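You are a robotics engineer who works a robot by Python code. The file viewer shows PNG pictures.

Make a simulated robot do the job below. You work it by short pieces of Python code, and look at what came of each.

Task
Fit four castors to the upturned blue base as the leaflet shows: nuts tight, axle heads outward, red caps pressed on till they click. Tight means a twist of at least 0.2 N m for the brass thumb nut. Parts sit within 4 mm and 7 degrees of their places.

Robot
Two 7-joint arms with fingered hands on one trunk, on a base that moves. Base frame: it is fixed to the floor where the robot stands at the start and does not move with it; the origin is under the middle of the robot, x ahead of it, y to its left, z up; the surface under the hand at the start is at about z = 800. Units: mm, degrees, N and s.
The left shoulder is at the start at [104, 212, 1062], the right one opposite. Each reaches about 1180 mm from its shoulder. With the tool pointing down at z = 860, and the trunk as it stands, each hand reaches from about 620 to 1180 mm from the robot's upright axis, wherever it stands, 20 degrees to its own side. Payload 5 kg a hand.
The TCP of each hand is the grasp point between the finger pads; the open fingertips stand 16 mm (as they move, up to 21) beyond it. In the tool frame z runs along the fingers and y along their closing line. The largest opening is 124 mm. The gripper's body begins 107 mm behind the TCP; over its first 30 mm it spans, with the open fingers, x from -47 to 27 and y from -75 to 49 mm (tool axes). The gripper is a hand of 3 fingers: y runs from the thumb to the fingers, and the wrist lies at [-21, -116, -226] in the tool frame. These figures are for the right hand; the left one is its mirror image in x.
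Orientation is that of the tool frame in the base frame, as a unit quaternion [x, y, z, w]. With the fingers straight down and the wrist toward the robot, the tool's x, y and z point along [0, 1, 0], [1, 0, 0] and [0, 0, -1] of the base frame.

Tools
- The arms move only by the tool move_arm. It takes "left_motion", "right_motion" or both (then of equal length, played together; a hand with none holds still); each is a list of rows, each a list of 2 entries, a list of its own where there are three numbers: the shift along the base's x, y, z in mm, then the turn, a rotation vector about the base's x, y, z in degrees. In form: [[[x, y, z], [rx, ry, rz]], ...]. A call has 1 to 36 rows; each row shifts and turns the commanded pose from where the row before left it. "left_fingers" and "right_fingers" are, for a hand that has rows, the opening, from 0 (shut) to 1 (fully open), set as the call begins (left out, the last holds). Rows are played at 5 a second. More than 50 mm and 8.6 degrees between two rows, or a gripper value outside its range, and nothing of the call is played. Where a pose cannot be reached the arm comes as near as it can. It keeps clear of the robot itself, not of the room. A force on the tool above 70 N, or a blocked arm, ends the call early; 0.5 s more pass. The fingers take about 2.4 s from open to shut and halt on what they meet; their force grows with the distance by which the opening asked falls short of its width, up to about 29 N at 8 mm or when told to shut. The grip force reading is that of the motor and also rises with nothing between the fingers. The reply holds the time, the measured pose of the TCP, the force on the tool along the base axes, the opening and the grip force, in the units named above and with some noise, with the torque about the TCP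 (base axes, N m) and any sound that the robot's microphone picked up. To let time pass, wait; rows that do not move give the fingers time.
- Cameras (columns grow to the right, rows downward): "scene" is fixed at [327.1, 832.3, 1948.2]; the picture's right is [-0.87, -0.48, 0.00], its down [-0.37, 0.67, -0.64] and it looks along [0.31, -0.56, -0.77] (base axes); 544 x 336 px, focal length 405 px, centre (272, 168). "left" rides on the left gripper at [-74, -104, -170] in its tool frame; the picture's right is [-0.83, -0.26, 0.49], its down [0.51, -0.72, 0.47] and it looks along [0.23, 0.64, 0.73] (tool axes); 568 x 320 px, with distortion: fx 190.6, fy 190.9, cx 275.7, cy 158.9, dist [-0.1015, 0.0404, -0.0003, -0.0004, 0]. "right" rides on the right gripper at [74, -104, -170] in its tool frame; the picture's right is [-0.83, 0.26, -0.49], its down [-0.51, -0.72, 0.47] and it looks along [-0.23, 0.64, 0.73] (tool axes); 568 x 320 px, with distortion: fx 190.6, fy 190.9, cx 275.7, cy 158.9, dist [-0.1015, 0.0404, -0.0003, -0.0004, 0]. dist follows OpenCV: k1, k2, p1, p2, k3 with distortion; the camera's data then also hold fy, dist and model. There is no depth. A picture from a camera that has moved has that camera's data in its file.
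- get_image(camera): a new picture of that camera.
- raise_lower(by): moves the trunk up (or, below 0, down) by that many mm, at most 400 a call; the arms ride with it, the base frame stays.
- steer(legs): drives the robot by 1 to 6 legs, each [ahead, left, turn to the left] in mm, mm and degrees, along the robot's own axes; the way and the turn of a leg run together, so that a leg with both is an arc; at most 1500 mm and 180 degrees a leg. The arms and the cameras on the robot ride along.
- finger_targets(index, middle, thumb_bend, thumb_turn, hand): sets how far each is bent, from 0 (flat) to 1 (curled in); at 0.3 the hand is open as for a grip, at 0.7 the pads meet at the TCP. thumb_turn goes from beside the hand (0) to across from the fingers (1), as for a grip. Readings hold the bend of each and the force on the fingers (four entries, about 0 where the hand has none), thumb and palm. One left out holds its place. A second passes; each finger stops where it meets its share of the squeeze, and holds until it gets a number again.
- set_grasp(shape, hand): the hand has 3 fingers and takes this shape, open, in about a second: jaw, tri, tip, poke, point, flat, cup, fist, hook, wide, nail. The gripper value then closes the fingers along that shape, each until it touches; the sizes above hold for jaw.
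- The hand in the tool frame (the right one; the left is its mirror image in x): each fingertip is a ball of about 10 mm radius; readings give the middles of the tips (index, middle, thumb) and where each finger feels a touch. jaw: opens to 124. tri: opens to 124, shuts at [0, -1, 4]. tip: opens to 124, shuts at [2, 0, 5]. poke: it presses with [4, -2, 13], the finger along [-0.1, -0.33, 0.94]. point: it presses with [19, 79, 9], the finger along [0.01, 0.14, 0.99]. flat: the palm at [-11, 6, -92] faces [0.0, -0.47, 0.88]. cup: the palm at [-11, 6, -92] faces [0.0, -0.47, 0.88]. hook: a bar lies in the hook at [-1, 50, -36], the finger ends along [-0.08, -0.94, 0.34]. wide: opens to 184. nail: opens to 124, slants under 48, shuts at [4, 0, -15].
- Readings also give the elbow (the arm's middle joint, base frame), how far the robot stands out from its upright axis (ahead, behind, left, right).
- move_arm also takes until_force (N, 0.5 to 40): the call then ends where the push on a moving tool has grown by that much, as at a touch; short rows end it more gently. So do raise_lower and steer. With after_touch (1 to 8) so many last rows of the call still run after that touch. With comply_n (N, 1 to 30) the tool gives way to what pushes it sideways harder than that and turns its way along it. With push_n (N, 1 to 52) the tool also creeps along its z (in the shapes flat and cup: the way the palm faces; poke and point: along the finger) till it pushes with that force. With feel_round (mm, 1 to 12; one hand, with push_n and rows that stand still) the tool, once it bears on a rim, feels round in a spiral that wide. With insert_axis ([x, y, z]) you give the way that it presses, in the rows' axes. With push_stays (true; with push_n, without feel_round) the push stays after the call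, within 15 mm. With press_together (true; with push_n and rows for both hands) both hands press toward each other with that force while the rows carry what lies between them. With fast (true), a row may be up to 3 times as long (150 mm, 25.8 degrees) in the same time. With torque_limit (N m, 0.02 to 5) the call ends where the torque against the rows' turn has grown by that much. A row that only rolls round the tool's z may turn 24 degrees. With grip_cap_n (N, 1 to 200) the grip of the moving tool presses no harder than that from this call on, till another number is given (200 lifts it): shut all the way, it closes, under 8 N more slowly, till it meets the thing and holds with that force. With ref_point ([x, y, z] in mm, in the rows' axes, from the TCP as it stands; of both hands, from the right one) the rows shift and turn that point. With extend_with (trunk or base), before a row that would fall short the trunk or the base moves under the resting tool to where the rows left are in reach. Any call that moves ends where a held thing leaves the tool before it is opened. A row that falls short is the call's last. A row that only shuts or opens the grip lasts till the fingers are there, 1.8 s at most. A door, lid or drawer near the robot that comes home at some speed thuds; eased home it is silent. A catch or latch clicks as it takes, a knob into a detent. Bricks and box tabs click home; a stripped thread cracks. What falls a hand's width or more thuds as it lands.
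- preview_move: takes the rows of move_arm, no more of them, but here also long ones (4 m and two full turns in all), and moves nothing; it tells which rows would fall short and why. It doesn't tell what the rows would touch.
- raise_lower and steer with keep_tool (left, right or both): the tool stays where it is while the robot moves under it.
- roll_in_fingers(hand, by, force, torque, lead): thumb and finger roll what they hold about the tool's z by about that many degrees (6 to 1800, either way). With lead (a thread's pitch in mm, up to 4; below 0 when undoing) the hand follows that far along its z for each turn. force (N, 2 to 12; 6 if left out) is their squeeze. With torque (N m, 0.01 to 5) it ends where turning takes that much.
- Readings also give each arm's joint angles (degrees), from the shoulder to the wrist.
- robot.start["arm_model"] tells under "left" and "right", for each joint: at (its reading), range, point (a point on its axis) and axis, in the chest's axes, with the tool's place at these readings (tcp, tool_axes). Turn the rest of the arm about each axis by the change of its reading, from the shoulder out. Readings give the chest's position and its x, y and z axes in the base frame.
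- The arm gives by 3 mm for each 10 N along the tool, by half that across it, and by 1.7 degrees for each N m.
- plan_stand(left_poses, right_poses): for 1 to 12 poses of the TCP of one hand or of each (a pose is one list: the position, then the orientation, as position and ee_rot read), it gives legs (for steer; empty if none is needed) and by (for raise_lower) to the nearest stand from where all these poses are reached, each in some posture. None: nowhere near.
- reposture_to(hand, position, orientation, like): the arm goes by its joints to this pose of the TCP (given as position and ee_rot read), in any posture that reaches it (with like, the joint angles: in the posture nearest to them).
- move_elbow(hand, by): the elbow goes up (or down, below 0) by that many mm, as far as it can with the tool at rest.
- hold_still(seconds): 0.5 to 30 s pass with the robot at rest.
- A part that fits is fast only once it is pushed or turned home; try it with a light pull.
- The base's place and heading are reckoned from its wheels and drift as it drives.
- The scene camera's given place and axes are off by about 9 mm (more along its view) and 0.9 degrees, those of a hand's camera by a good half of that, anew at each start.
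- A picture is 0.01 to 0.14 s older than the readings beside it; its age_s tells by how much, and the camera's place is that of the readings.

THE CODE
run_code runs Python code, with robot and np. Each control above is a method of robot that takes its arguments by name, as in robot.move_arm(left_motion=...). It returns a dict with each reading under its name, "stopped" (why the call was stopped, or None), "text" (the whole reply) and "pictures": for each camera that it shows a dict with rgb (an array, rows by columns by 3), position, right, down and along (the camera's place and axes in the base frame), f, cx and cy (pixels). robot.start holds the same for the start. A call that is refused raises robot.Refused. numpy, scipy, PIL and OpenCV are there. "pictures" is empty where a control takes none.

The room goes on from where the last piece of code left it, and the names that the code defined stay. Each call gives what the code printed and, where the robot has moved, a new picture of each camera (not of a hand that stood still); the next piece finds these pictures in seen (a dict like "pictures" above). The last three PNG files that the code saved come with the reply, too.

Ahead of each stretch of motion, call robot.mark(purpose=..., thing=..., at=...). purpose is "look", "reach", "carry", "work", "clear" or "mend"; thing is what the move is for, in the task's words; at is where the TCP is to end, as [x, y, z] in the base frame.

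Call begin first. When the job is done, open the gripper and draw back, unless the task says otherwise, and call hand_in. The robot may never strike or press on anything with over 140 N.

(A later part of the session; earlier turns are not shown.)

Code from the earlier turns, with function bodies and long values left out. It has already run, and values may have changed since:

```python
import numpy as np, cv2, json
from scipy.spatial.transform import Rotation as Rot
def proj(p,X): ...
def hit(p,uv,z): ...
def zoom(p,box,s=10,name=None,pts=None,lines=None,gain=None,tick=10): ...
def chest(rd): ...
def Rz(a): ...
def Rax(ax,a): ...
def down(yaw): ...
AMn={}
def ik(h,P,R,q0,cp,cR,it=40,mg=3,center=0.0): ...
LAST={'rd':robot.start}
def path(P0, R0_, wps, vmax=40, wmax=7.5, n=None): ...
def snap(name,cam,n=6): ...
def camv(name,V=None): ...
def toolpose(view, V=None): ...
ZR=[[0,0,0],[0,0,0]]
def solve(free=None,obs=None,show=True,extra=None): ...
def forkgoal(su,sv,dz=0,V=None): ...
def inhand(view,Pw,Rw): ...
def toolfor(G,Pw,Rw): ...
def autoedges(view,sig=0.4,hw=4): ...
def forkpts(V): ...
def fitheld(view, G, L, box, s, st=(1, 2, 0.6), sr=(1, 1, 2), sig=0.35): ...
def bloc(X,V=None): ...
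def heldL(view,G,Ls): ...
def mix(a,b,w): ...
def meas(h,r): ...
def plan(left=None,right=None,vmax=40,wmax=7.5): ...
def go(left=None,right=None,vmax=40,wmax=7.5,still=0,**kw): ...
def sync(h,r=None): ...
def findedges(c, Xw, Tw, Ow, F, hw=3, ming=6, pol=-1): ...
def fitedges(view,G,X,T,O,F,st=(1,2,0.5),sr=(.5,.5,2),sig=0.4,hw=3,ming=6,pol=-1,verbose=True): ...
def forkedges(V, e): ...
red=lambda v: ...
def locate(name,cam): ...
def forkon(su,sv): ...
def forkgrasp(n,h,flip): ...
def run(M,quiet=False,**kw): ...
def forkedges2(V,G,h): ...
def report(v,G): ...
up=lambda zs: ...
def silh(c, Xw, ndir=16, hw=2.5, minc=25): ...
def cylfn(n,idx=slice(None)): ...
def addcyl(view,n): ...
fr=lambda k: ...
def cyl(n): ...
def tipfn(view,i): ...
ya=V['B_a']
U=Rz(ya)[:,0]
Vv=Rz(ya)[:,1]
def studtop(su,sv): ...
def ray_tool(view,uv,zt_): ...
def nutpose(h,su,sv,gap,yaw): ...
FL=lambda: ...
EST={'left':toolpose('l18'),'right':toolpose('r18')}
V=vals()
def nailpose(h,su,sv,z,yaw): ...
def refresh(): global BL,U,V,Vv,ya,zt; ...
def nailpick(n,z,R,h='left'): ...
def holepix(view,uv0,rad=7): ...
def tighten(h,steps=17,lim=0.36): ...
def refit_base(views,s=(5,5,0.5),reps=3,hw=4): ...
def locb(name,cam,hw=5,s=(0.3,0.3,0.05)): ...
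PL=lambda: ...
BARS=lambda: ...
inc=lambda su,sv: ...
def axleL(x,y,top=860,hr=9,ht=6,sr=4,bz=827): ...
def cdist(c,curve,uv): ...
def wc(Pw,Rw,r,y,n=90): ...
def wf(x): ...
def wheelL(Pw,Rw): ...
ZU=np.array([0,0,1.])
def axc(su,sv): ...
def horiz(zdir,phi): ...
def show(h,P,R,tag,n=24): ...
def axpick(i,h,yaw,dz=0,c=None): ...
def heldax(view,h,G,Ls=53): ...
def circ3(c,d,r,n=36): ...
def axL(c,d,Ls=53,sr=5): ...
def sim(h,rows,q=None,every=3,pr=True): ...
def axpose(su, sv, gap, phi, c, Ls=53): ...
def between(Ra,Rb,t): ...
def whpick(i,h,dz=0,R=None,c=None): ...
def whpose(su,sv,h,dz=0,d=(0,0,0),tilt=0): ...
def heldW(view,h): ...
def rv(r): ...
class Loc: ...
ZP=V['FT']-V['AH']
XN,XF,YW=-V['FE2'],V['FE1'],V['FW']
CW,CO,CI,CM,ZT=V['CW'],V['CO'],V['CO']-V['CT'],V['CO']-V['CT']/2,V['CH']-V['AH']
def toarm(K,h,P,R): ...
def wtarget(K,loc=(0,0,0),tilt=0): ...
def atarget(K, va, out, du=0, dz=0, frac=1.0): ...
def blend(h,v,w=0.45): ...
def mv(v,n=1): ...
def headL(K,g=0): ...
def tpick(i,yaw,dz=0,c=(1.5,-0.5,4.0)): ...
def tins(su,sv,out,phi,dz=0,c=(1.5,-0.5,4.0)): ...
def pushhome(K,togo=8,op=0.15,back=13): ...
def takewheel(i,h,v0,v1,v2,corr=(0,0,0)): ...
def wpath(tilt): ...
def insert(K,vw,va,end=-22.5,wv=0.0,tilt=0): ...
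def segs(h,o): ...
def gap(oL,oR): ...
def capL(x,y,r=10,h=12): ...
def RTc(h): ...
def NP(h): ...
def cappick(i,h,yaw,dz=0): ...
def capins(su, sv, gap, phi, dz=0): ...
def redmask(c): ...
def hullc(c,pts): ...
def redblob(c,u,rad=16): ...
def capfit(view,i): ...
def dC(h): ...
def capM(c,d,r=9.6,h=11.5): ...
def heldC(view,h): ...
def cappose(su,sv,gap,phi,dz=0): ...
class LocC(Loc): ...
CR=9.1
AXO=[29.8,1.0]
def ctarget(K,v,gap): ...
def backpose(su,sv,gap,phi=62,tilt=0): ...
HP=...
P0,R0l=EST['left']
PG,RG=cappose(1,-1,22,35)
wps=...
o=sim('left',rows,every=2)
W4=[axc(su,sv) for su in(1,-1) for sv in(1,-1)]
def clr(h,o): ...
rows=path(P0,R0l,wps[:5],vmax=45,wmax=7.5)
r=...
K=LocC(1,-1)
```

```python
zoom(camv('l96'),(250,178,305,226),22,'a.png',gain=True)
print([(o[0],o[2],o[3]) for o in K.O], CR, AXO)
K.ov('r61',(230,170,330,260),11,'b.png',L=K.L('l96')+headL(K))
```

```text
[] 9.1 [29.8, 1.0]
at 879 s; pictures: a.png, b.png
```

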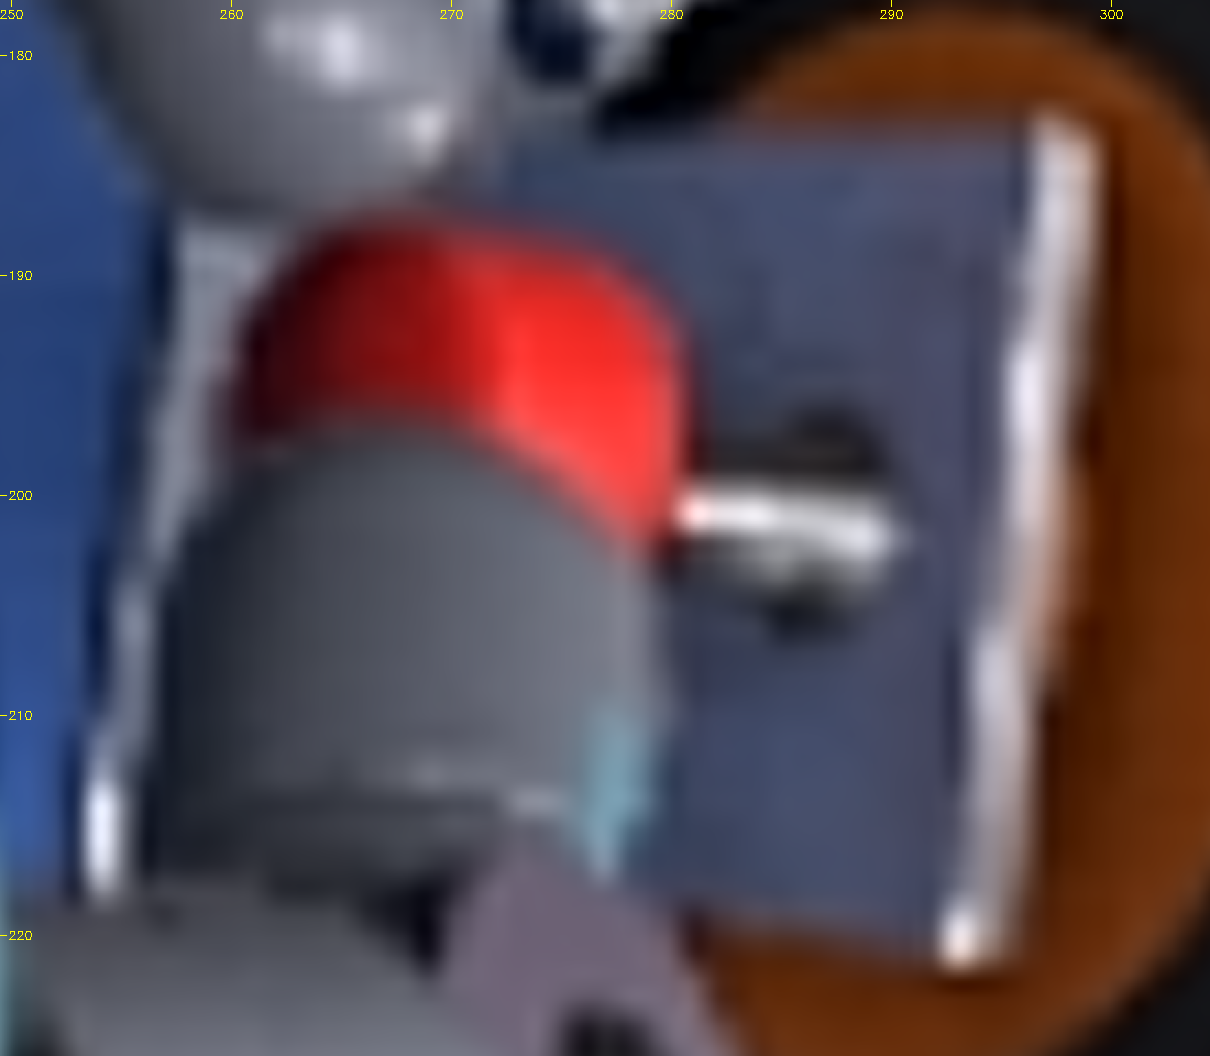

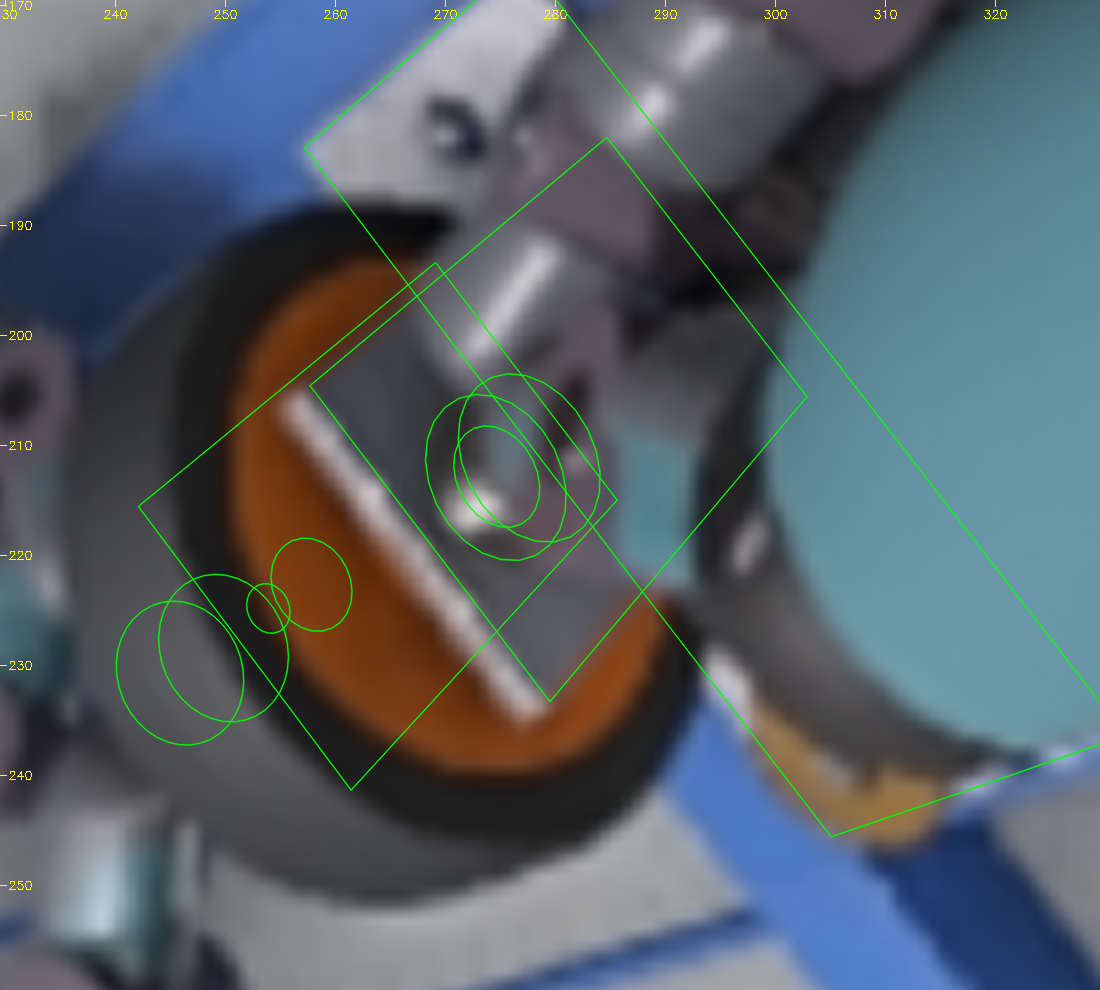

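```python
K=LocC(1,-1)
K.add('l96',(250,178),22,[('p',[CW,-CO,ZT],(1037,117)),('p',[-CW,-CO,ZT],(940,966)),('p',[CW,-CI,ZT],(1103,135),0.5),('p',[-CW,-CI,ZT],(1000,970),0.5),
 ('l',[[CW,-CO,ZP],[CW,-CO,ZT]],[(750,135),(900,126)]),('l',[[-CW,-CO,ZP],[-CW,-CO,ZT]],[(720,917),(850,945)]),('p',[0,-CO,0],(820,520),0.6),
 ('cap',11.5,[(228,420),(245,330),(300,255),(370,220)]),('cap',11.5,[(505,380)],0.6),('cap',0,[(620,265),(672,330),(690,420),(680,510)]),('side',1,[(450,222),(540,238)])])
K.add('l96',(230,150),11,[('l',[[XF,-YW,ZP],[XF,YW,ZP]],[(420,196),(600,247)])])
K.solve(); K.rep('l96'); print(K.gc())
K.ov('l96',(250,160,305,226),16,'a.png',L=K.L('l96'))
print(ctarget(K,'l96',3)[0]-EST['left'][0], toolpose('l96')[0]-EST['left'][0])
```

```text
cost 11.1 n 27 {'at': [-0.0, -29.8, -0.6], 'leftt': [1.22, -2.14, -0.58], 'leftr': [0.07, 0.07, 0.05]}
rim minus tip u,v,z; slopes [1.29 8.1  1.58 0.09 3.4 ] sd [0.5  1.39 1.06 1.81 1.67] tip [ -0.  -29.8  -0.6]
(array([-5.62, -3.71,  0.77]), array([-0.29,  0.03,  0.96]))
[-2.95 -4.68 -1.43] [-0.89  0.31  0.2 ]
at 879 s; pictures: a.png
```

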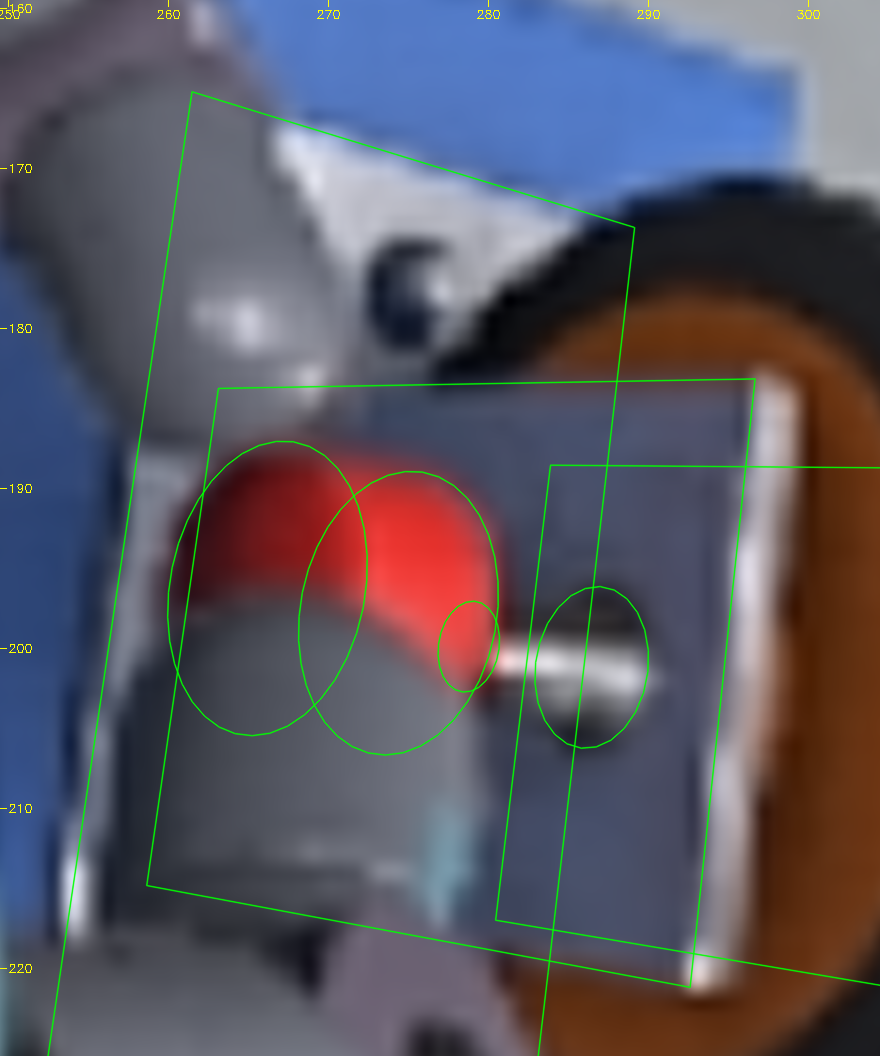

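```python
blend('left','l96',0.4)
robot.mark(purpose='work',thing='red cap',at=(EST['left'][0]-Vv*17).tolist())
r=run({'right_motion':[ZR]*6},push_n=9,push_stays=True); print(r.get('right_touch'))
PA=EST['left'][0].copy()
r=run({'left_motion':mv(-Vv*6.5+np.array([0,0,-0.9])-U*0.3,3)},until_force=3,quiet=True); print(r['stopped'],r['left_ft_force'],(EST['left'][0]-PA)@Rz(ya))
r=run({'left_motion':[ZR]*6},left_fingers=0,grip_cap_n=20,push_n=9,feel_round=3,insert_axis=(-Vv).tolist())
print(r.get('left_touch'),(EST['left'][0]-PA)@Rz(ya))
snap('l97','left'); K.view('l97'); K.ov('l97',(250,170,310,230),16,'a.png',L=K.L('l97')); print(K.cstate('l97'))
```

```text
right aim [ 854.38 -272.24  883.47] off [ 0.62  1.84 -1.87] cam off [ 0.31  2.73 -0.7 ] ang [ 0.07 -0.03 -0.13]
t 880.8 stopped: None
  right P [855.0, -270.4, 881.6] F [-1.1, -9.2, 2.2] M [0.09, -0.01, 0.01] w 0.1 grip 29.3 ff [0.0, 0.0, 0.1, 0.1, 0.0, 0.0] 
     q [110.6, 76.3, -76.9, 104.6, 117.7, -46.2, 98.9] elb [338.8, -637.9, 1021.4] tips [[7.1, 5.7, 4.6], [-15.5, 4.7, 3.0], [-3.5, -2.6, 1.1]]
  >> right joints allow a turn about the tool's z of: [110.0, -40.0]
None
None [-0.1, -0.3, 0.1] [-0.11 -6.44 -0.83]
left aim [ 864.78 -191.77  873.61] off [ -2.28 -11.13   1.99] cam off [ -0.69 -11.16   0.55] ang [-0.84 -0.08 -0.14]
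t 890.2 stopped: stopped in row 6 (left hand): it sank and bears again, or is held from two sides; the commanded pose is now the measured one
  left P [862.5, -202.9, 875.6] F [-0.9, 3.2, -1.2] M [-0.04, 0.03, -0.01] w 8.0 grip 19.8 ff [18.1, 0.0, 0.1, 0.1, 21.4, 0.0] 
     q [117.2, 25.8, -84.7, 93.2, 94.0, -36.1, 94.8] elb [632.9, 416.1, 980.0] tips [[-5.6, 13.3, -12.4], [13.4, -2.8, -71.2], [-4.4, -18.9, -16.4]]
  >> left joints allow a turn about the tool's z of: [180.0, -140.0]
  >> the left tool went since the first touch: [-3.8, -8.8, 0.7]
  >> heard: snap
  >> stopped in row 6 (left hand): it sank and bears again, or is held from two sides; the commanded pose is now the measured one
[[-1.2, 6.8, -5.8], None, [-3.1, -11.4, -6.4]] [  0.4  -17.67   0.45]
[ 2.84 -9.3   1.39  0.23  2.61]
at 891 s; pictures: scene, left, a.png
```

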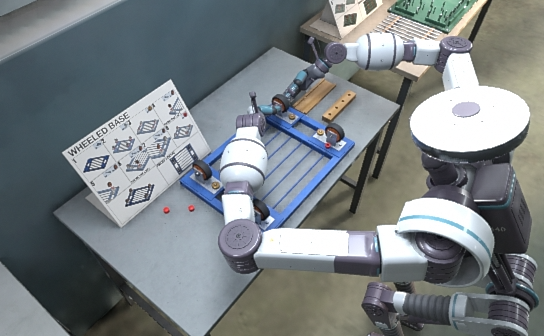

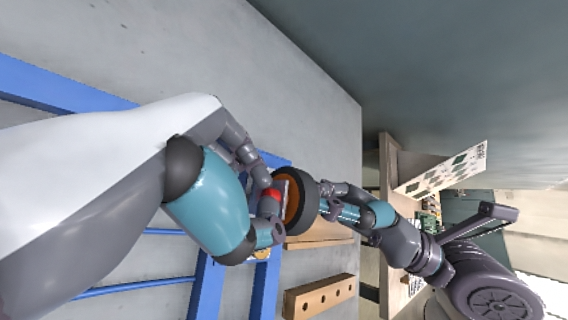

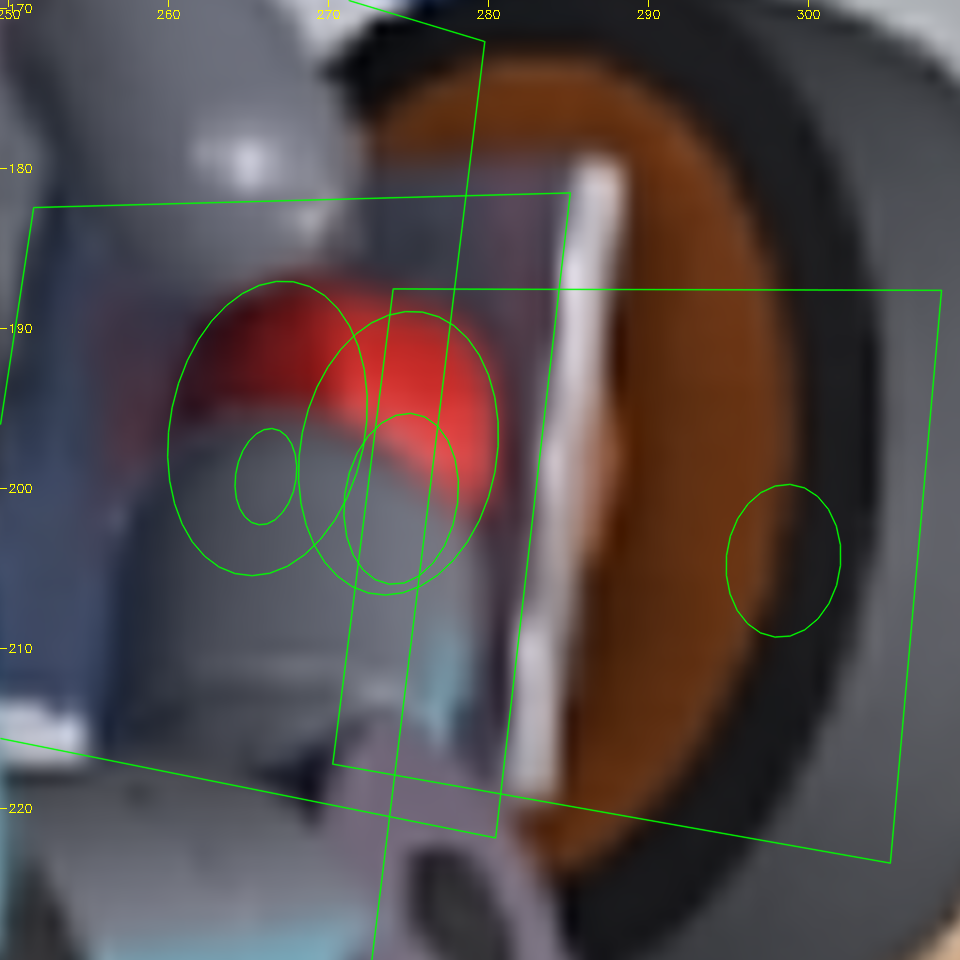

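```python
def pulltest(h,sv,pull=2.0):
    o=-sv*Vv; k=h+'_motion'   # o: the way off the axle
    F=lambda r:float(np.array(r[h+'_ft_force'])@o)
    f0=float(np.array(LAST['rd'][h+'_ft_force'])@o); d=np.clip((f0+pull)*0.3,0.5,2.6)
    r=run({k:mv(o*d,2)+[ZR]*3},quiet=True); f1=F(r); print('before',round(f0,1),'drew',round(d,1),'force',round(f1,1),r[h+'_ft_force'],[l for l in r['text'].split('\n') if 'heard' in l])
    return r,f1
robot.mark(purpose='work',thing='red cap',at=(EST['left'][0]+Vv*1.5).tolist())
r,f1=pulltest('left',-1)
print(r['right_ft_force'])
```

```text
before 3.0 drew 1.5 force 1.9 [-1.3, 2.2, -0.5] []
[-1.9, -9.4, 2.5]
at 892 s; pictures: scene
```

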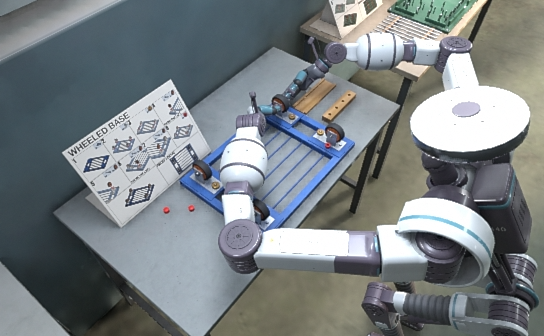

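```python
PB=EST['left'][0].copy()
r=run({'left_motion':mv(Vv*1.5,2)+[ZR]*3},quiet=True); print(r['left_ft_force'],r['left_position'],r['right_ft_force'],r['right_position'],[l for l in r['text'].split('\n') if 'heard' in l])
```

```text
[5.7, -6.6, 5.8] [861.9, -202.1, 877.2] [-0.2, -8.8, 1.4] [855.3, -269.8, 882.7] []
at 895 s; pictures: scene, left
```

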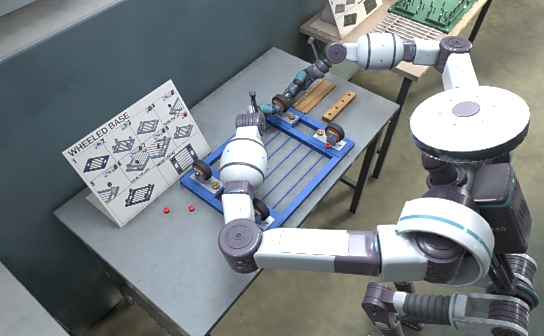

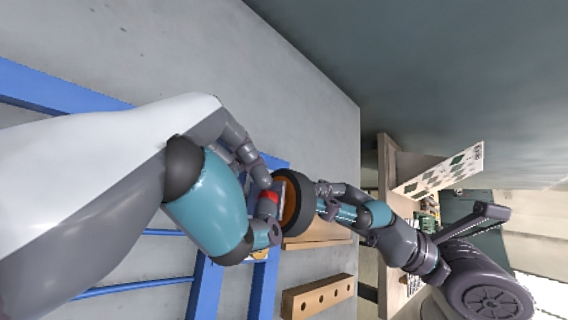

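```python
r=run({'left_motion':mv([0.7,-1.3,0.7],2)+[ZR]*3},quiet=True); print(r['left_ft_force'],r['left_position'],r['right_ft_force'],r['right_position'],[l for l in r['text'].split('\n') if 'heard' in l]); print(r['text'])
```

```text
[0.4, -0.8, 3.3] [862.3, -202.4, 877.4] [-0.8, -9.7, 1.9] [853.9, -269.4, 881.8] []
time: 899.7
left_position: [862.3, -202.4, 877.4]
left_ee_rot: [0.487, 0.628, -0.583, 0.167]
left_ft_force: [0.4, -0.8, 3.3]
left_mean force: [0.15, -1.43, 3.0]
left_moment: [-0.04, -0.01, -0.09]
left_gripper_width: 8.1
left_finger_force: 20.2
left_shape: nail
left_bend: [0.74, 1.0, 0.5, 1.0]
left_finger forces: [24.7, 0.1, 0.0, 0.1, 17.9, 0.0]
left_fingertips: [[-6.8, 13.0, -14.4], [13.4, -2.8, -71.2], [-2.9, -19.4, -15.4]]
left_touch: [[-0.4, 5.8, -4.9], -, [2.0, -12.0, -4.6]]
left_joint angles: [117.1, 25.8, -84.3, 93.1, 94.4, -36.4, 94.3]
left_elbow: [633.6, 415.3, 978.7]
right_position: [853.9, -269.4, 881.8]
right_ee_rot: [0.745, 0.116, 0.216, -0.62]
right_ft_force: [-0.8, -9.7, 1.9]
right_mean force: [-0.76, -9.96, 1.89]
right_still pressing with: 9
right_moment: [0.04, 0.01, 0.03]
right_gripper_width: 0.1
right_finger_force: 29.3
right_shape: jaw
right_bend: [0.71, 0.71, 0.73, 1.0]
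right_finger forces: [0.1, 0.0, 0.0, 0.1, 0.1, 0.1]
right_fingertips: [[9.3, 6.0, 5.6], [-14.6, 5.6, 2.5], [-2.4, -2.7, 1.2]]
right_joint angles: [110.5, 76.3, -76.5, 104.6, 117.5, -46.3, 99.2]
right_elbow: [339.2, -638.0, 1021.7]
left joints allow a turn about the tool's z of: [180.0, -140.0]
trunk travel left (down, up): [-246.0, 317.0]
robot x, y, heading: [89.9, 27.8, 0.0]
stands out: [862.0, 301.0, 467.0, 750.0]
chest position: [179.0, 28.2, 1068.0]
chest axes: [[0.7928, 0.0022, -0.6095], [-0.0021, 1.0, 0.0009], [0.6095, 0.0006, 0.7928]]
at 900 s; pictures: scene
```

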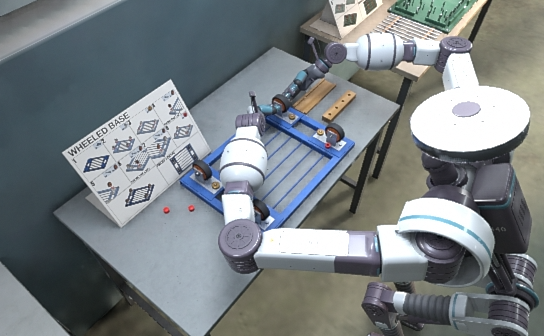

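```python
robot.mark(purpose='clear',thing='red cap',at=(EST['left'][0]+Vv*60).tolist())
r=run({'left_motion':[ZR]*5},left_fingers=0.3)
print(r.get('left_touch'))
snap('l98','left'); zoom(camv('l98'),(240,160,320,240),12,'a.png',gain=True)
```

```text
left aim [ 863.97 -202.12  876.64] off [-2.17  0.42 -1.64] cam off [-0.95  0.55 -1.67] ang [ 0.12  0.04 -0.03]
t 901.9 stopped: None
  left P [861.8, -201.7, 875.0] F [0.5, 0.1, 0.6] M [0.0, 0.0, 0.0] w 37.8 grip 0.1 ff [0.0, 0.1, 0.0, 0.0, 0.0, 0.0] 
     q [117.1, 25.8, -84.5, 93.2, 94.1, -36.3, 94.5] elb [633.6, 415.3, 978.7] tips [[-3.6, 29.4, -14.1], [13.2, -3.3, -57.4], [-3.0, -29.7, -17.9]]
  >> left joints allow a turn about the tool's z of: [180.0, -140.0]
None
at 903 s; pictures: scene, left, a.png
```

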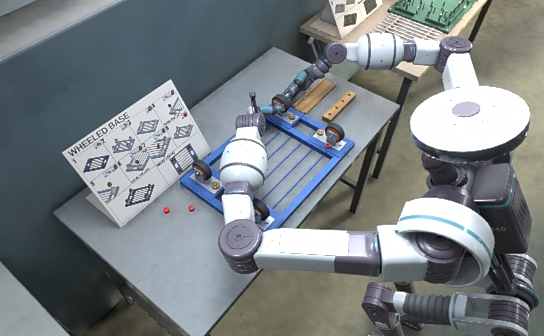

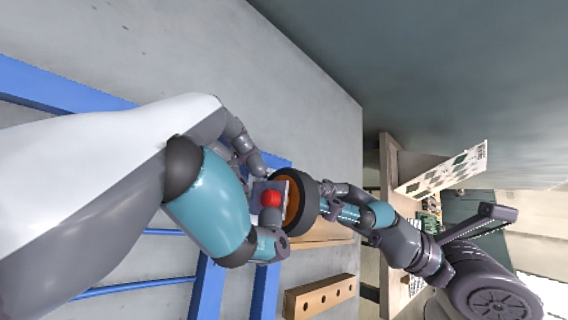

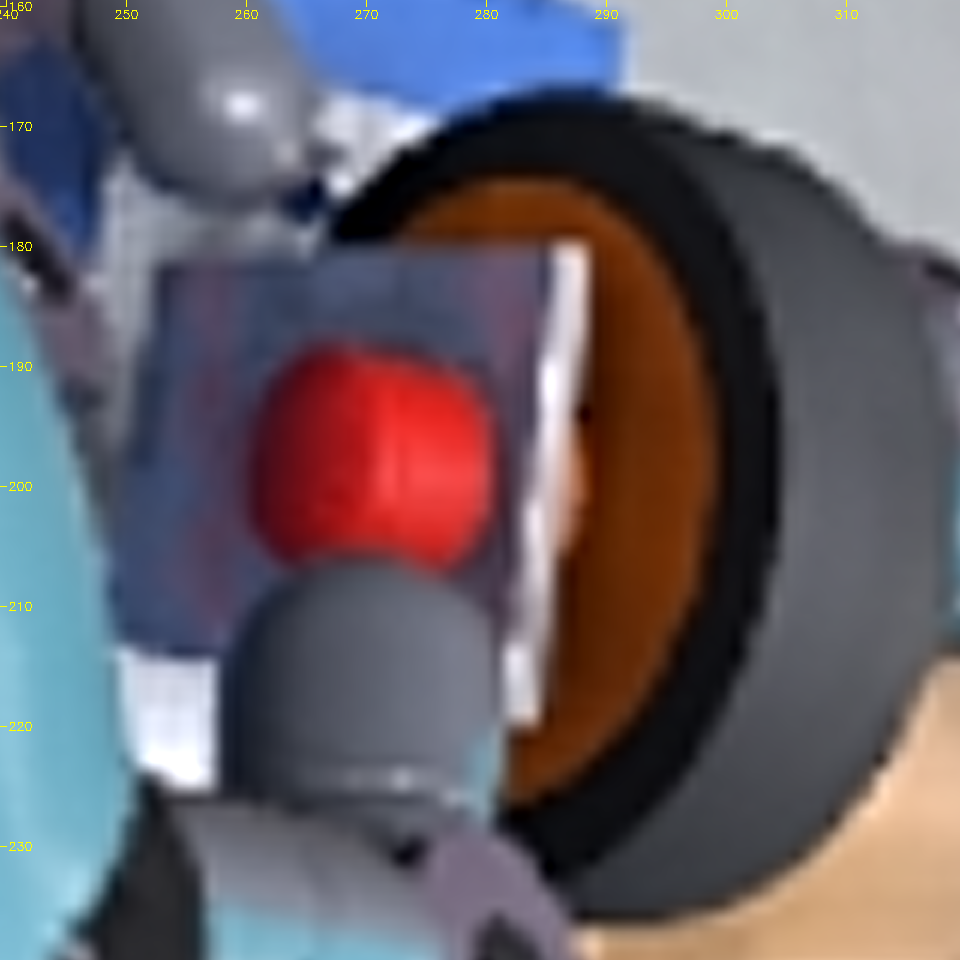

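```python
snap('s33','scene',10); cp,cR=chest(LAST['rd'])
KN=Loc(-1,-1)
c=camv('s33'); X=hit(c,(327.4,144.3),840.3); print(X,(X-[773.2,6.2,0])@Rz(ya),(axc(-1,-1)-[773.2,6.2,0])@Rz(ya))
zoom(c,(305,115,355,160),20,'a.png',lines=[proj(c,l) for l in KN.lines()+capM(X,np.array([0,0,1.]),r=9.1)])
for h in ('right','left'):
    for tilt in (10,20,35):
        for yw in (0,15):
            y=yw if h=='right' else -yw
            R=Rax(U,-tilt)@down(ya+y); P=X-[0,0,3]-R@[0,-3,-6.5]
            show(h,P,R,f'tilt {tilt} yaw {y} z {np.round(R[:,2],2)}')
```

```text
[ 619.12 -151.25  840.3 ] [-123.78 -182.24  840.3 ] [-125.09 -214.72  879.19]
tilt 10 yaw 0 z [-0.03 -0.17 -0.98] right 0 elbz None
tilt 10 yaw 15 z [-0.03 -0.17 -0.98] right 0 elbz None
tilt 20 yaw 0 z [-0.06 -0.34 -0.94] right 0 elbz None
tilt 20 yaw 15 z [-0.06 -0.34 -0.94] right 0 elbz None
tilt 35 yaw 0 z [-0.1  -0.56 -0.82] right 0 elbz None
tilt 35 yaw 15 z [-0.1  -0.56 -0.82] right 0 elbz None
tilt 10 yaw 0 z [-0.03 -0.17 -0.98] left 8 mg 13 q [138.  16. -99. 131.  55. -81. 113.] elb [ 658.  339. 1132.] wr [ 519.  -73. 1049.] elbz (830, 1132)
tilt 10 yaw -15 z [-0.03 -0.17 -0.98] left 7 mg 12 q [103.  17. -71. 132.  41. -96.  76.] elb [624. 351. 873.] wr [ 533.  -47. 1044.] elbz (736, 1344)
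tilt 20 yaw 0 z [-0.06 -0.34 -0.94] left 5 mg 11 q [ 149.   17. -112.  133.   50.  -63.  128.] elb [ 633.  352. 1216.] wr [ 525.  -38. 1036.] elbz (708, 1216)
tilt 20 yaw -15 z [-0.06 -0.34 -0.94] left 10 mg 10 q [ 86.  15. -57. 134.  34. -96.  66.] elb [558. 339. 759.] wr [ 539.  -13. 1026.] elbz (636, 1302)
tilt 35 yaw 0 z [-0.1  -0.56 -0.82] left 7 mg 8 q [ 91.  23. -65. 136.  34. -85.  94.] elb [568. 402. 802.] wr [ 533.   10. 1004.] elbz (628, 837)
tilt 35 yaw -15 z [-0.1  -0.56 -0.82] left 7 mg 8 q [ 127.   32. -100.  136.   31.  -52.  112.] elb [ 619.  464. 1048.] wr [547.  31. 988.] elbz (622, 1048)
at 903 s; pictures: a.png
```

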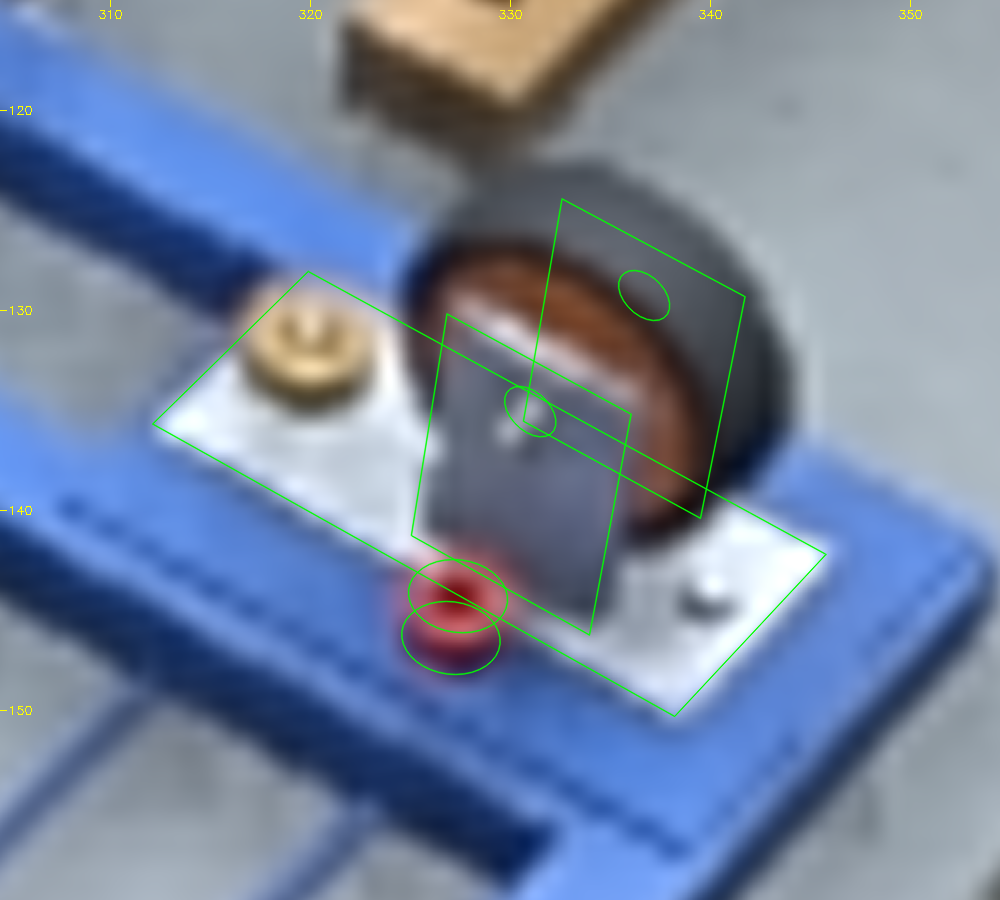

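```python
XC=X.copy()  # top centre of the fallen cap
def fallpick(tilt,yw=0,Xc=None,dz=0):
    Xc=XC if Xc is None else Xc
    R=down(ya+yw); R=Rax(R[:,1],-tilt)@R
    return Xc-[0,0,3.5-dz]-R@np.array([-3.2,-3,-6.5]),R
P0,R0l=EST['left']; PF,RF_=fallpick(22,-6); PH=PF-RF_[:,2]*45+Vv*5
print(RF_, PF, PH)
wps=[(P0+Vv*30,R0l),(P0+Vv*75+[-40,0,35],between(R0l,RF_,0.15)),(PH+Vv*40+U*70+[0,0,50],between(R0l,RF_,0.8)),(PH,RF_)]
rows=path(P0,R0l,wps,vmax=40,wmax=7.5); print(len(rows))
o=sim('left',rows,every=2); print(clr('left',o))
print(robot.preview_move(left_motion=rows)['text'][:500])
# handover candidates
dL=RF_.T@[0,0,-1.]; print('closed end in left tool',dL)
def frame_to(d_tool,D,yhint):
    a=np.array(d_tool,float); b=np.array([0,1.,0]); b-=a*(a@b); b/=np.linalg.norm(b); A=np.c_[a,b,np.cross(a,b)]
    D=np.array(D,float)/np.linalg.norm(D); y=np.array(yhint,float); y-=D*(D@y); y/=np.linalg.norm(y); return np.c_[D,y,np.cross(D,y)]@A.T
yph=lambda phi:np.cos(np.radians(phi))*U-np.sin(np.radians(phi))*ZU
for C in ([700,0,990],[740,20,980]):
  for dn in (0,20):
    D=-Vv*np.cos(np.radians(dn))-ZU*np.sin(np.radians(dn))
    for pl,pr in ((60,0),(70,15),(20,80),(45,45),(45,100)):
        RL=frame_to(dL,D,yph(pl)); RR=frame_to(dC('right'),-D,yph(pr))
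        show('left',np.array(C,float),RL,f'{C} dn{dn} {pl}'); show('right',np.array(C,float),RR,f'      {pr}')
```

```text
[[ 0.26  0.96 -0.1 ]
 [ 0.89 -0.28 -0.36]
 [-0.37 -0.   -0.93]] [ 622.15 -151.58  829.57] [ 627.73 -130.47  871.3 ]
13
0 [ 868. -184.  876.] q [117.  28. -84.  93.  96. -37.  92.] e 0.4 elb [628. 430. 977.] wr [846.  45. 986.] tip [ 847. -236.  861.]
2 [ 845. -133.  907.] q [121.  34. -84. 100.  95. -41.  91.] e 0.0 elb [ 610.  476. 1010.] wr [ 821.   87. 1032.] tip [ 823. -182.  885.]
4 [ 805. -117.  916.] q [126.  36. -86. 108.  87. -45.  92.] e 0.0 elb [ 602.  493. 1046.] wr [ 775.   86. 1067.] tip [ 784. -161.  885.]
6 [ 762. -108.  920.] q [131.  37. -89. 116.  79. -49.  95.] e 0.0 elb [ 597.  500. 1078.] wr [ 720.   74. 1093.] tip [ 744. -145.  880.]
8 [ 714. -104.  921.] q [135.  36. -91. 123.  70. -56.  97.] e 0.0 elb [ 598.  495. 1110.] wr [ 656.   55. 1111.] tip [ 701. -134.  874.]
10 [ 661. -115.  900.] q [137.  33. -93. 131.  61. -62. 103.] e 0.0 elb [ 611.  469. 1124.] wr [ 588.   27. 1098.] tip [ 653. -139.  848.]
12 [ 628. -130.  871.] q [137.  28. -96. 134.  54. -67. 108.] e 0.7 elb [ 628.  435. 1121.] wr [ 546.    2. 1073.] tip [ 622. -151.  818.]
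[-30, -5, 24, 39, 53, 68, 84, 79, 61, 41, 12, -11, -20]
every row is in reach
left fingertips at the last pose, as now bent (base frame): [[655.0, -138.0, 885.0], [632.0, -98.0, 918.0], [599.0, -120.0, 887.0]]
closed end in left tool [0.37 0.   0.93]
[700, 0, 990] dn0 60 left 15 mg 6 q [ 146.   60. -114.  138.   40.  -16. -155.] elb [ 455.  636. 1129.] wr [ 590.  224. 1038.] elbz (640, 1239)
      0 right 0 elbz None
[700, 0, 990] dn0 70 left 9 mg 7 q [ 71.  30. -20. 137.  70. -79. 159.] elb [455. 467. 723.] wr [ 600.  222. 1063.] elbz (723, 1351)
      15 right 0 elbz None
[700, 0, 990] dn0 20 left 13 mg 9 q [  91.   59.  -68.  135.  -16.  -14. -156.] elb [424. 632. 902.] wr [593. 224. 932.] elbz (604, 902)
      80 right 7 mg 21 q [107.  58. -57. 123. 114. -65. 135.] elb [ 464. -572.  973.] wr [ 697. -222. 1114.] elbz (800, 1227)
[700, 0, 990] dn0 45 left 14 mg 5 q [ 116.   62.  -86.  139.   28.  -21. -167.] elb [ 444.  646. 1005.] wr [583. 225. 998.] elbz (637, 1217)
      45 right 10 mg 10 q [ 85.  50. -31. 134.  81. -73. 128.] elb [ 458. -535.  861.] wr [ 620. -208. 1112.] elbz (710, 1399)
[700, 0, 990] dn0 45 left 13 mg 5 q [ 80.  53. -45. 139.  54. -36. 157.] elb [419. 608. 845.] wr [583. 226. 998.] elbz (638, 1211)
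      100 right 7 mg 27 q [122.  60. -78. 117. 137. -62. 133.] elb [ 469. -577. 1036.] wr [ 736. -229. 1094.] elbz (857, 1190)
[700, 0, 990] dn20 60 left 10 mg 5 q [  73.   15.  -15.  139.   56. -104.  139.] elb [491. 355. 697.] wr [ 584.  198. 1100.] elbz (696, 1378)
      0 right 0 elbz None
[700, 0, 990] dn20 70 left 8 mg 7 q [ 94.  42. -41. 137.  71. -81. 165.] elb [517. 546. 877.] wr [ 592.  187. 1125.] elbz (767, 1383)
      15 right 0 elbz None
[700, 0, 990] dn20 20 left 13 mg 7 q [ 141.   60. -114.  137.  -13.  -18. -153.] elb [ 456.  640. 1104.] wr [ 596.  232. 1001.] elbz (643, 1116)
      80 right 8 mg 21 q [ 71.  41. -19. 123. 106. -72. 129.] elb [ 427. -486.  764.] wr [ 690. -251. 1032.] elbz (656, 1114)
[700, 0, 990] dn20 45 left 11 mg 4 q [ 159.   55. -124.  140.   31.  -23. -164.] elb [ 457.  618. 1192.] wr [ 580.  212. 1062.] elbz (645, 1192)
      45 right 12 mg 9 q [ 95.  67. -57. 135.  84. -29. 126.] elb [ 388. -611.  955.] wr [ 612. -236. 1029.] elbz (638, 1180)
[700, 0, 990] dn20 45 left 10 mg 4 q [ 157.   56. -122.  140.   32.  -24. -166.] elb [ 457.  620. 1185.] wr [ 580.  212. 1062.] elbz (643, 1221)
      100 right 9 mg 27 q [ 74.  42. -25. 117. 122. -73. 135.] elb [ 441. -493.  783.] wr [ 733. -251. 1012.] elbz (674, 1229)
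[740, 20, 980] dn0 60 left 14 mg 11 q [ 66.  30. -17. 133.  68. -72. 144.] elb [427. 469. 704.] wr [ 630.  244. 1028.] elbz (638, 1285)
      0 right 13 mg 5 q [ 75.  47. -33. 139.  41. -56. 107.] elb [ 430. -518.  804.] wr [ 587. -175. 1037.] elbz (630, 1301)
[740, 20, 980] dn0 70 left 9 mg 13 q [ 71.  30. -18. 131.  72. -79. 152.] elb [452. 468. 722.] wr [ 640.  242. 1053.] elbz (652, 1237)
      15 right 7 mg 8 q [105.  60. -63. 136.  52. -46. 130.] elb [ 449. -582.  969.] wr [ 606. -179. 1065.] elbz (745, 1370)
[740, 20, 980] dn0 20 left 13 mg 15 q [ 67.  48. -37. 129.  62. -17. 118.] elb [384. 579. 774.] wr [633. 244. 922.] elbz (599, 1047)
      80 right 6 mg 27 q [125.  57. -80. 117. 121. -56. 128.] elb [ 488. -564. 1046.] wr [ 737. -202. 1104.] elbz (749, 1258)
[740, 20, 980] dn0 45 left 12 mg 11 q [ 139.   61. -113.  133.   -9.  -12. -125.] elb [ 455.  641. 1095.] wr [623. 245. 988.] elbz (620, 1209)
      45 right 9 mg 16 q [126.  60. -81. 128.  88. -45. 130.] elb [ 463. -582. 1052.] wr [ 660. -189. 1102.] elbz (726, 1371)
[740, 20, 980] dn0 45 left 12 mg 11 q [ 134.   62. -108.  133.    2.  -12. -138.] elb [ 451.  645. 1076.] wr [623. 245. 988.] elbz (630, 1212)
      100 right 5 mg 29 q [ 98.  47. -47. 111. 120. -77. 143.] elb [ 509. -514.  905.] wr [ 776. -209. 1084.] elbz (769, 1184)
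[740, 20, 980] dn20 60 left 9 mg 11 q [ 86.  44. -36. 133.  67. -73. 149.] elb [484. 556. 841.] wr [ 624.  218. 1090.] elbz (688, 1370)
      0 right 11 mg 7 q [ 73.  54. -43. 137.  15. -31. 139.] elb [ 391. -556.  825.] wr [ 586. -181.  959.] elbz (616, 1034)
[740, 20, 980] dn20 70 left 4 mg 7 q [123.  56. -77. 132.  79. -54. 165.] elb [ 487.  620. 1043.] wr [ 632.  207. 1115.] elbz (716, 1205)
      15 right 15 mg 8 q [ 81.  58. -49. 136.  34. -30. 139.] elb [ 405. -574.  872.] wr [ 602. -193.  984.] elbz (607, 1206)
[740, 20, 980] dn20 20 left 12 mg 13 q [ 89.  58. -54. 131.  57. -25. 123.] elb [425. 629. 896.] wr [636. 252. 991.] elbz (629, 1074)
      80 right 8 mg 26 q [ 79.  44. -31. 118. 109. -64. 125.] elb [ 454. -502.  806.] wr [ 730. -231. 1022.] elbz (806, 1236)
[740, 20, 980] dn20 45 left 11 mg 10 q [115.  61. -77. 134.  59. -36. 153.] elb [ 454.  641. 1008.] wr [ 620.  232. 1052.] elbz (646, 1287)
      45 right 13 mg 15 q [124.  65. -92. 129.  84. -16. 128.] elb [ 433. -600. 1041.] wr [ 652. -216. 1019.] elbz (652, 1189)
[740, 20, 980] dn20 45 left 14 mg 10 q [ 87.  51. -43. 134.  63. -53. 140.] elb [452. 598. 868.] wr [ 620.  232. 1052.] elbz (652, 1326)
      100 right 9 mg 33 q [ 77.  37. -26. 111. 118. -76. 134.] elb [ 469. -455.  770.] wr [ 773. -231. 1002.] elbz (770, 1229)
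at 903 s; pictures: scene
```

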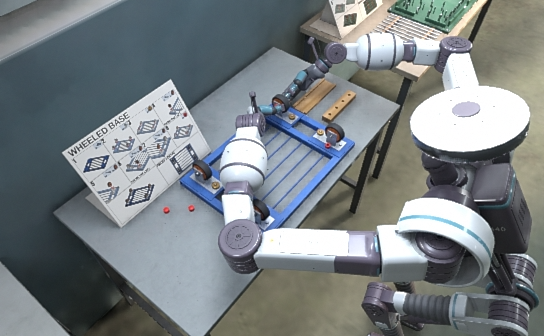

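```python
qpick=o[-1][2]; qR=np.array(LAST['rd']['right_joint angles'])
def simfrom(h,q,P,R,P1,R1):
    for a,b in path(P,R,[(P1,R1)]):
        P=P+a; R=Rot.from_rotvec(np.radians(b)).as_matrix()@R; q,e,pts=ik(h,P,R,q,cp,cR)
    m=AMn[h]; return q,e,pts,min((q-m['lo']).min(),(m['hi']-q).min())
for C in ([790,0,990],[830,0,990]):
  for az in (0,15):
    for dn in (15,35):
      D=Rz(az)@(-Vv*np.cos(np.radians(dn))-ZU*np.sin(np.radians(dn)))
      for pl,pr in ((5,65),(20,80)):
        C=np.array(C,float); RL=frame_to(dL,D,Rz(az)@yph(pl)); RR=frame_to(dC('right'),-D,Rz(az)@yph(pr))
        a=simfrom('left',qpick,PH,RF_,C,RL); b=simfrom('right',qR,*EST['right'],C,RR)
        print(C,az,dn,pl,pr,'L',np.round(a[0]),'mg',round(a[3]),'elb',round(a[2][3][2]),'wr',np.round(a[2][5]),'| R',np.round(b[0]),'mg',round(b[3]),'elb',round(b[2][3][2]),'wr',np.round(b[2][5]), 'ang',round(np.degrees(np.arccos(abs(RL[:,1]@RR[:,1])))))
```

```text
[790.   0. 990.] 0 15 5 65 L [100.  55. -71. 120.  52.  -2. 121.] mg 24 elb 928 wr [707. 238. 951.] | R [115.  60. -74. 115. 120. -41. 109.] mg 29 elb 1005 wr [ 747. -241. 1058.] ang 59
[790.   0. 990.] 0 15 20 80 L [102.  56. -70. 124.  49. -15. 137.] mg 20 elb 941 wr [686. 232. 984.] | R [114.  57. -73. 110. 133. -50. 110.] mg 31 elb 997 wr [ 781. -246. 1053.] ang 60
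[790.   0. 990.] 0 35 5 65 L [122.  57. -87. 121.  69. -13. 102.] mg 23 elb 1028 wr [ 708.  238. 1027.] | R [ 99.  59. -66. 116. 141. -26.  80.] mg 23 elb 937 wr [ 737. -248.  970.] ang 56
[790.   0. 990.] 0 35 20 80 L [120.  56. -81. 124.  61. -26. 121.] mg 20 elb 1021 wr [ 687.  225. 1051.] | R [100.  56. -66. 109. 151. -40.  84.] mg 13 elb 934 wr [ 776. -253.  967.] ang 61
[790.   0. 990.] 15 15 5 65 L [ 85.  50. -55. 128.   8. -24. 156.] mg 16 elb 850 wr [648. 208. 951.] | R [113.  54. -71. 105. 133. -56.  91.] mg 31 elb 991 wr [ 811. -244. 1058.] ang 59
[790.   0. 990.] 15 15 20 80 L [ 94.  52. -62. 132.  17. -35. 165.] mg 7 elb 895 wr [629. 197. 984.] | R [114.  51. -72.  99. 140. -66.  97.] mg 24 elb 990 wr [ 845. -240. 1053.] ang 60
[790.   0. 990.] 15 35 5 65 L [110.  56. -74. 130.  30. -33. 140.] mg 14 elb 977 wr [ 649.  209. 1027.] | R [100.  54. -64. 105. 150. -46.  70.] mg 14 elb 927 wr [ 803. -253.  970.] ang 56
[790.   0. 990.] 15 35 20 80 L [114.  54. -76. 132.  34. -44. 149.] mg 12 elb 995 wr [ 633.  191. 1051.] | R [103.  50. -67.  98. 155. -60.  79.] mg 9 elb 931 wr [ 842. -248.  967.] ang 61
[830.   0. 990.] 0 15 5 65 L [112.  53. -84. 114.  65.   5. 112.] mg 30 elb 974 wr [747. 237. 951.] | R [115.  56. -73. 109. 122. -43. 106.] mg 35 elb 1000 wr [ 787. -241. 1058.] ang 59
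[830.   0. 990.] 0 15 20 80 L [107.  54. -74. 118.  59. -12. 129.] mg 26 elb 955 wr [726. 232. 984.] | R [114.  54. -73. 103. 133. -53. 108.] mg 31 elb 994 wr [ 821. -246. 1053.] ang 60
[830.   0. 990.] 0 35 5 65 L [125.  54. -90. 115.  85. -11.  87.] mg 29 elb 1040 wr [ 748.  238. 1027.] | R [ 99.  56. -65. 109. 141. -30.  79.] mg 23 elb 929 wr [ 777. -248.  970.] ang 56
[830.   0. 990.] 0 35 20 80 L [121.  54. -83. 118.  68. -24. 114.] mg 26 elb 1025 wr [ 727.  225. 1051.] | R [101.  53. -66. 103. 151. -44.  84.] mg 13 elb 929 wr [ 816. -253.  967.] ang 61
[830.   0. 990.] 15 15 5 65 L [ 87.  48. -56. 123.  13. -21. 151.] mg 21 elb 850 wr [688. 208. 951.] | R [114.  50. -71.  98. 134. -59.  88.] mg 30 elb 989 wr [ 851. -244. 1058.] ang 59
[830.   0. 990.] 15 15 20 80 L [ 95.  50. -62. 126.  20. -32. 161.] mg 11 elb 893 wr [669. 197. 984.] | R [115.  47. -72.  92. 140. -70.  95.] mg 24 elb 989 wr [ 885. -240. 1053.] ang 60
[830.   0. 990.] 15 35 5 65 L [111.  54. -75. 124.  33. -30. 136.] mg 20 elb 978 wr [ 689.  209. 1027.] | R [101.  50. -64.  98. 150. -50.  70.] mg 14 elb 923 wr [ 843. -253.  970.] ang 56
[830.   0. 990.] 15 35 20 80 L [115.  52. -76. 126.  37. -41. 145.] mg 18 elb 995 wr [ 673.  191. 1051.] | R [104.  47. -67.  91. 155. -63.  79.] mg 9 elb 929 wr [ 882. -248.  967.] ang 61
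at 903 s; pictures: none, as the robot has not moved
```

```python
CH_=np.array([810,0,1010.]); DH=-Vv*np.cos(np.radians(30))-ZU*np.sin(np.radians(30))
RHR=frame_to(dC('right'),-DH,yph(72))
Pr,Rr=EST['right']
wR=[(Pr-Vv*30,Rr),(Pr-Vv*60+[-20,0,60],between(Rr,RHR,0.3)),(np.array([775,-320,1000.]),RHR)]
M=plan(left=wps,right=wR,vmax=40,wmax=7.5)
oL=sim('left',M['left_motion'],pr=False); oR=sim('right',M['right_motion'],every=3); print([gap(a,b) for a,b in zip(oL,oR)],clr('right',oR))
robot.mark(purpose='clear',thing='red cap',at=wps[0][0].tolist())
M1={k:v[:2] for k,v in M.items()}; print(M1)
robot.mark(purpose='mend',thing='fallen red cap',at=PH.tolist())
r=run(M)
snap('l99','left'); snap('s34','scene')
KN=Loc(-1,-1); KN.ov('l99',(230,140,340,240),10,'a.png',L=KN.lines()+capM(XC,ZU,r=9.1))
zoom(camv('s34'),(260,85,300,120),20,'b.png')
```

```text
0 [ 853. -282.  882.] q [110.  77. -76. 104. 119. -47.  98.] e 0.2 elb [ 333. -642. 1022.] wr [ 743. -476. 1005.] tip [ 864. -225.  874.]
3 [ 837. -321.  910.] q [109.  80. -74. 100. 131. -52.  86.] e 0.0 elb [ 311. -648. 1027.] wr [ 738. -530. 1015.] tip [ 844. -263.  906.]
6 [ 814. -329.  958.] q [108.  81. -71.  98. 144. -59.  78.] e 0.0 elb [ 302. -651. 1030.] wr [ 736. -560. 1030.] tip [ 816. -271.  963.]
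9 [ 792. -326.  988.] q [106.  81. -70.  96. 157. -64.  70.] e 0.0 elb [ 303. -650. 1026.] wr [ 739. -573. 1019.] tip [ 787. -270. 1002.]
12 [ 775. -320. 1000.] q [ 91.  79. -54.  95. 161. -69.  67.] e 0.8 elb [ 306. -647. 1001.] wr [ 742. -573. 1002.] tip [ 766. -267. 1021.]
[29, 71, 108, 128, 143, 153, 161, 169, 176, 183, 190, 186, 185] [-20, -4, 10, 26, 42, 52, 61, 70, 78, 86, 93, 97, 99]
{'left_motion': [[[4.48817432578096, 18.145642518151504, 0.0], [0.0, 0.0, 0.0]], [[-2.885194097373983, 25.888330486213704, 5.677397340905259], [1.5304045363188128, -1.6971666735311557, -0.7792523890647459]]], 'right_motion': [[[-1.4571949329222207, -11.600750168608045, 0.0], [0.0, 0.0, 0.0]], [[-3.2909055541049383, -16.245382326306412, 0.0], [0.0, 0.0, 0.0]]]}
left aim [ 627.73 -130.47  871.3 ] off [-0.53  0.57 -1.9 ] cam off [-1.2  -1.17 -1.78] ang [-0.21  0.14 -0.04]
right aim [ 775. -320. 1000.] off [ 1.   5.6 -1.5] cam off [1.3  5.08 0.2 ] ang [ 0.   -0.11  0.1 ]
t 906.4 stopped: None
  left P [627.2, -129.9, 869.4] F [-0.3, 0.4, 0.3] M [0.01, -0.04, 0.0] w 37.8 grip 0.1 ff [0.0, 0.1, 0.0, 0.1, 0.0, 0.0] 
     q [135.8, 27.9, -95.6, 134.3, 53.5, -67.2, 107.7] elb [629.8, 431.7, 1115.6] tips [[-3.6, 29.4, -14.1], [13.2, -3.3, -57.4], [-3.0, -29.7, -17.9]]
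  right P [776.0, -314.4, 998.5] F [-0.5, -0.1, -1.0] M [-0.01, 0.0, 0.0] w 0.1 grip 29.6 ff [0.0, 0.0, 0.0, 0.0, 0.0, 0.0] 
     q [101.9, 79.8, -66.9, 95.5, 163.9, -67.5, 64.8] elb [308.5, -646.3, 1018.3] tips [[9.3, 6.0, 5.6], [-14.6, 5.6, 2.5], [-2.4, -2.7, 1.2]]
  >> left joints allow a turn about the tool's z of: [60.0, -80.0]
  >> right joints allow a turn about the tool's z of: [70.0, -200.0]
at 906 s; pictures: scene, right, left, a.png, b.png
```

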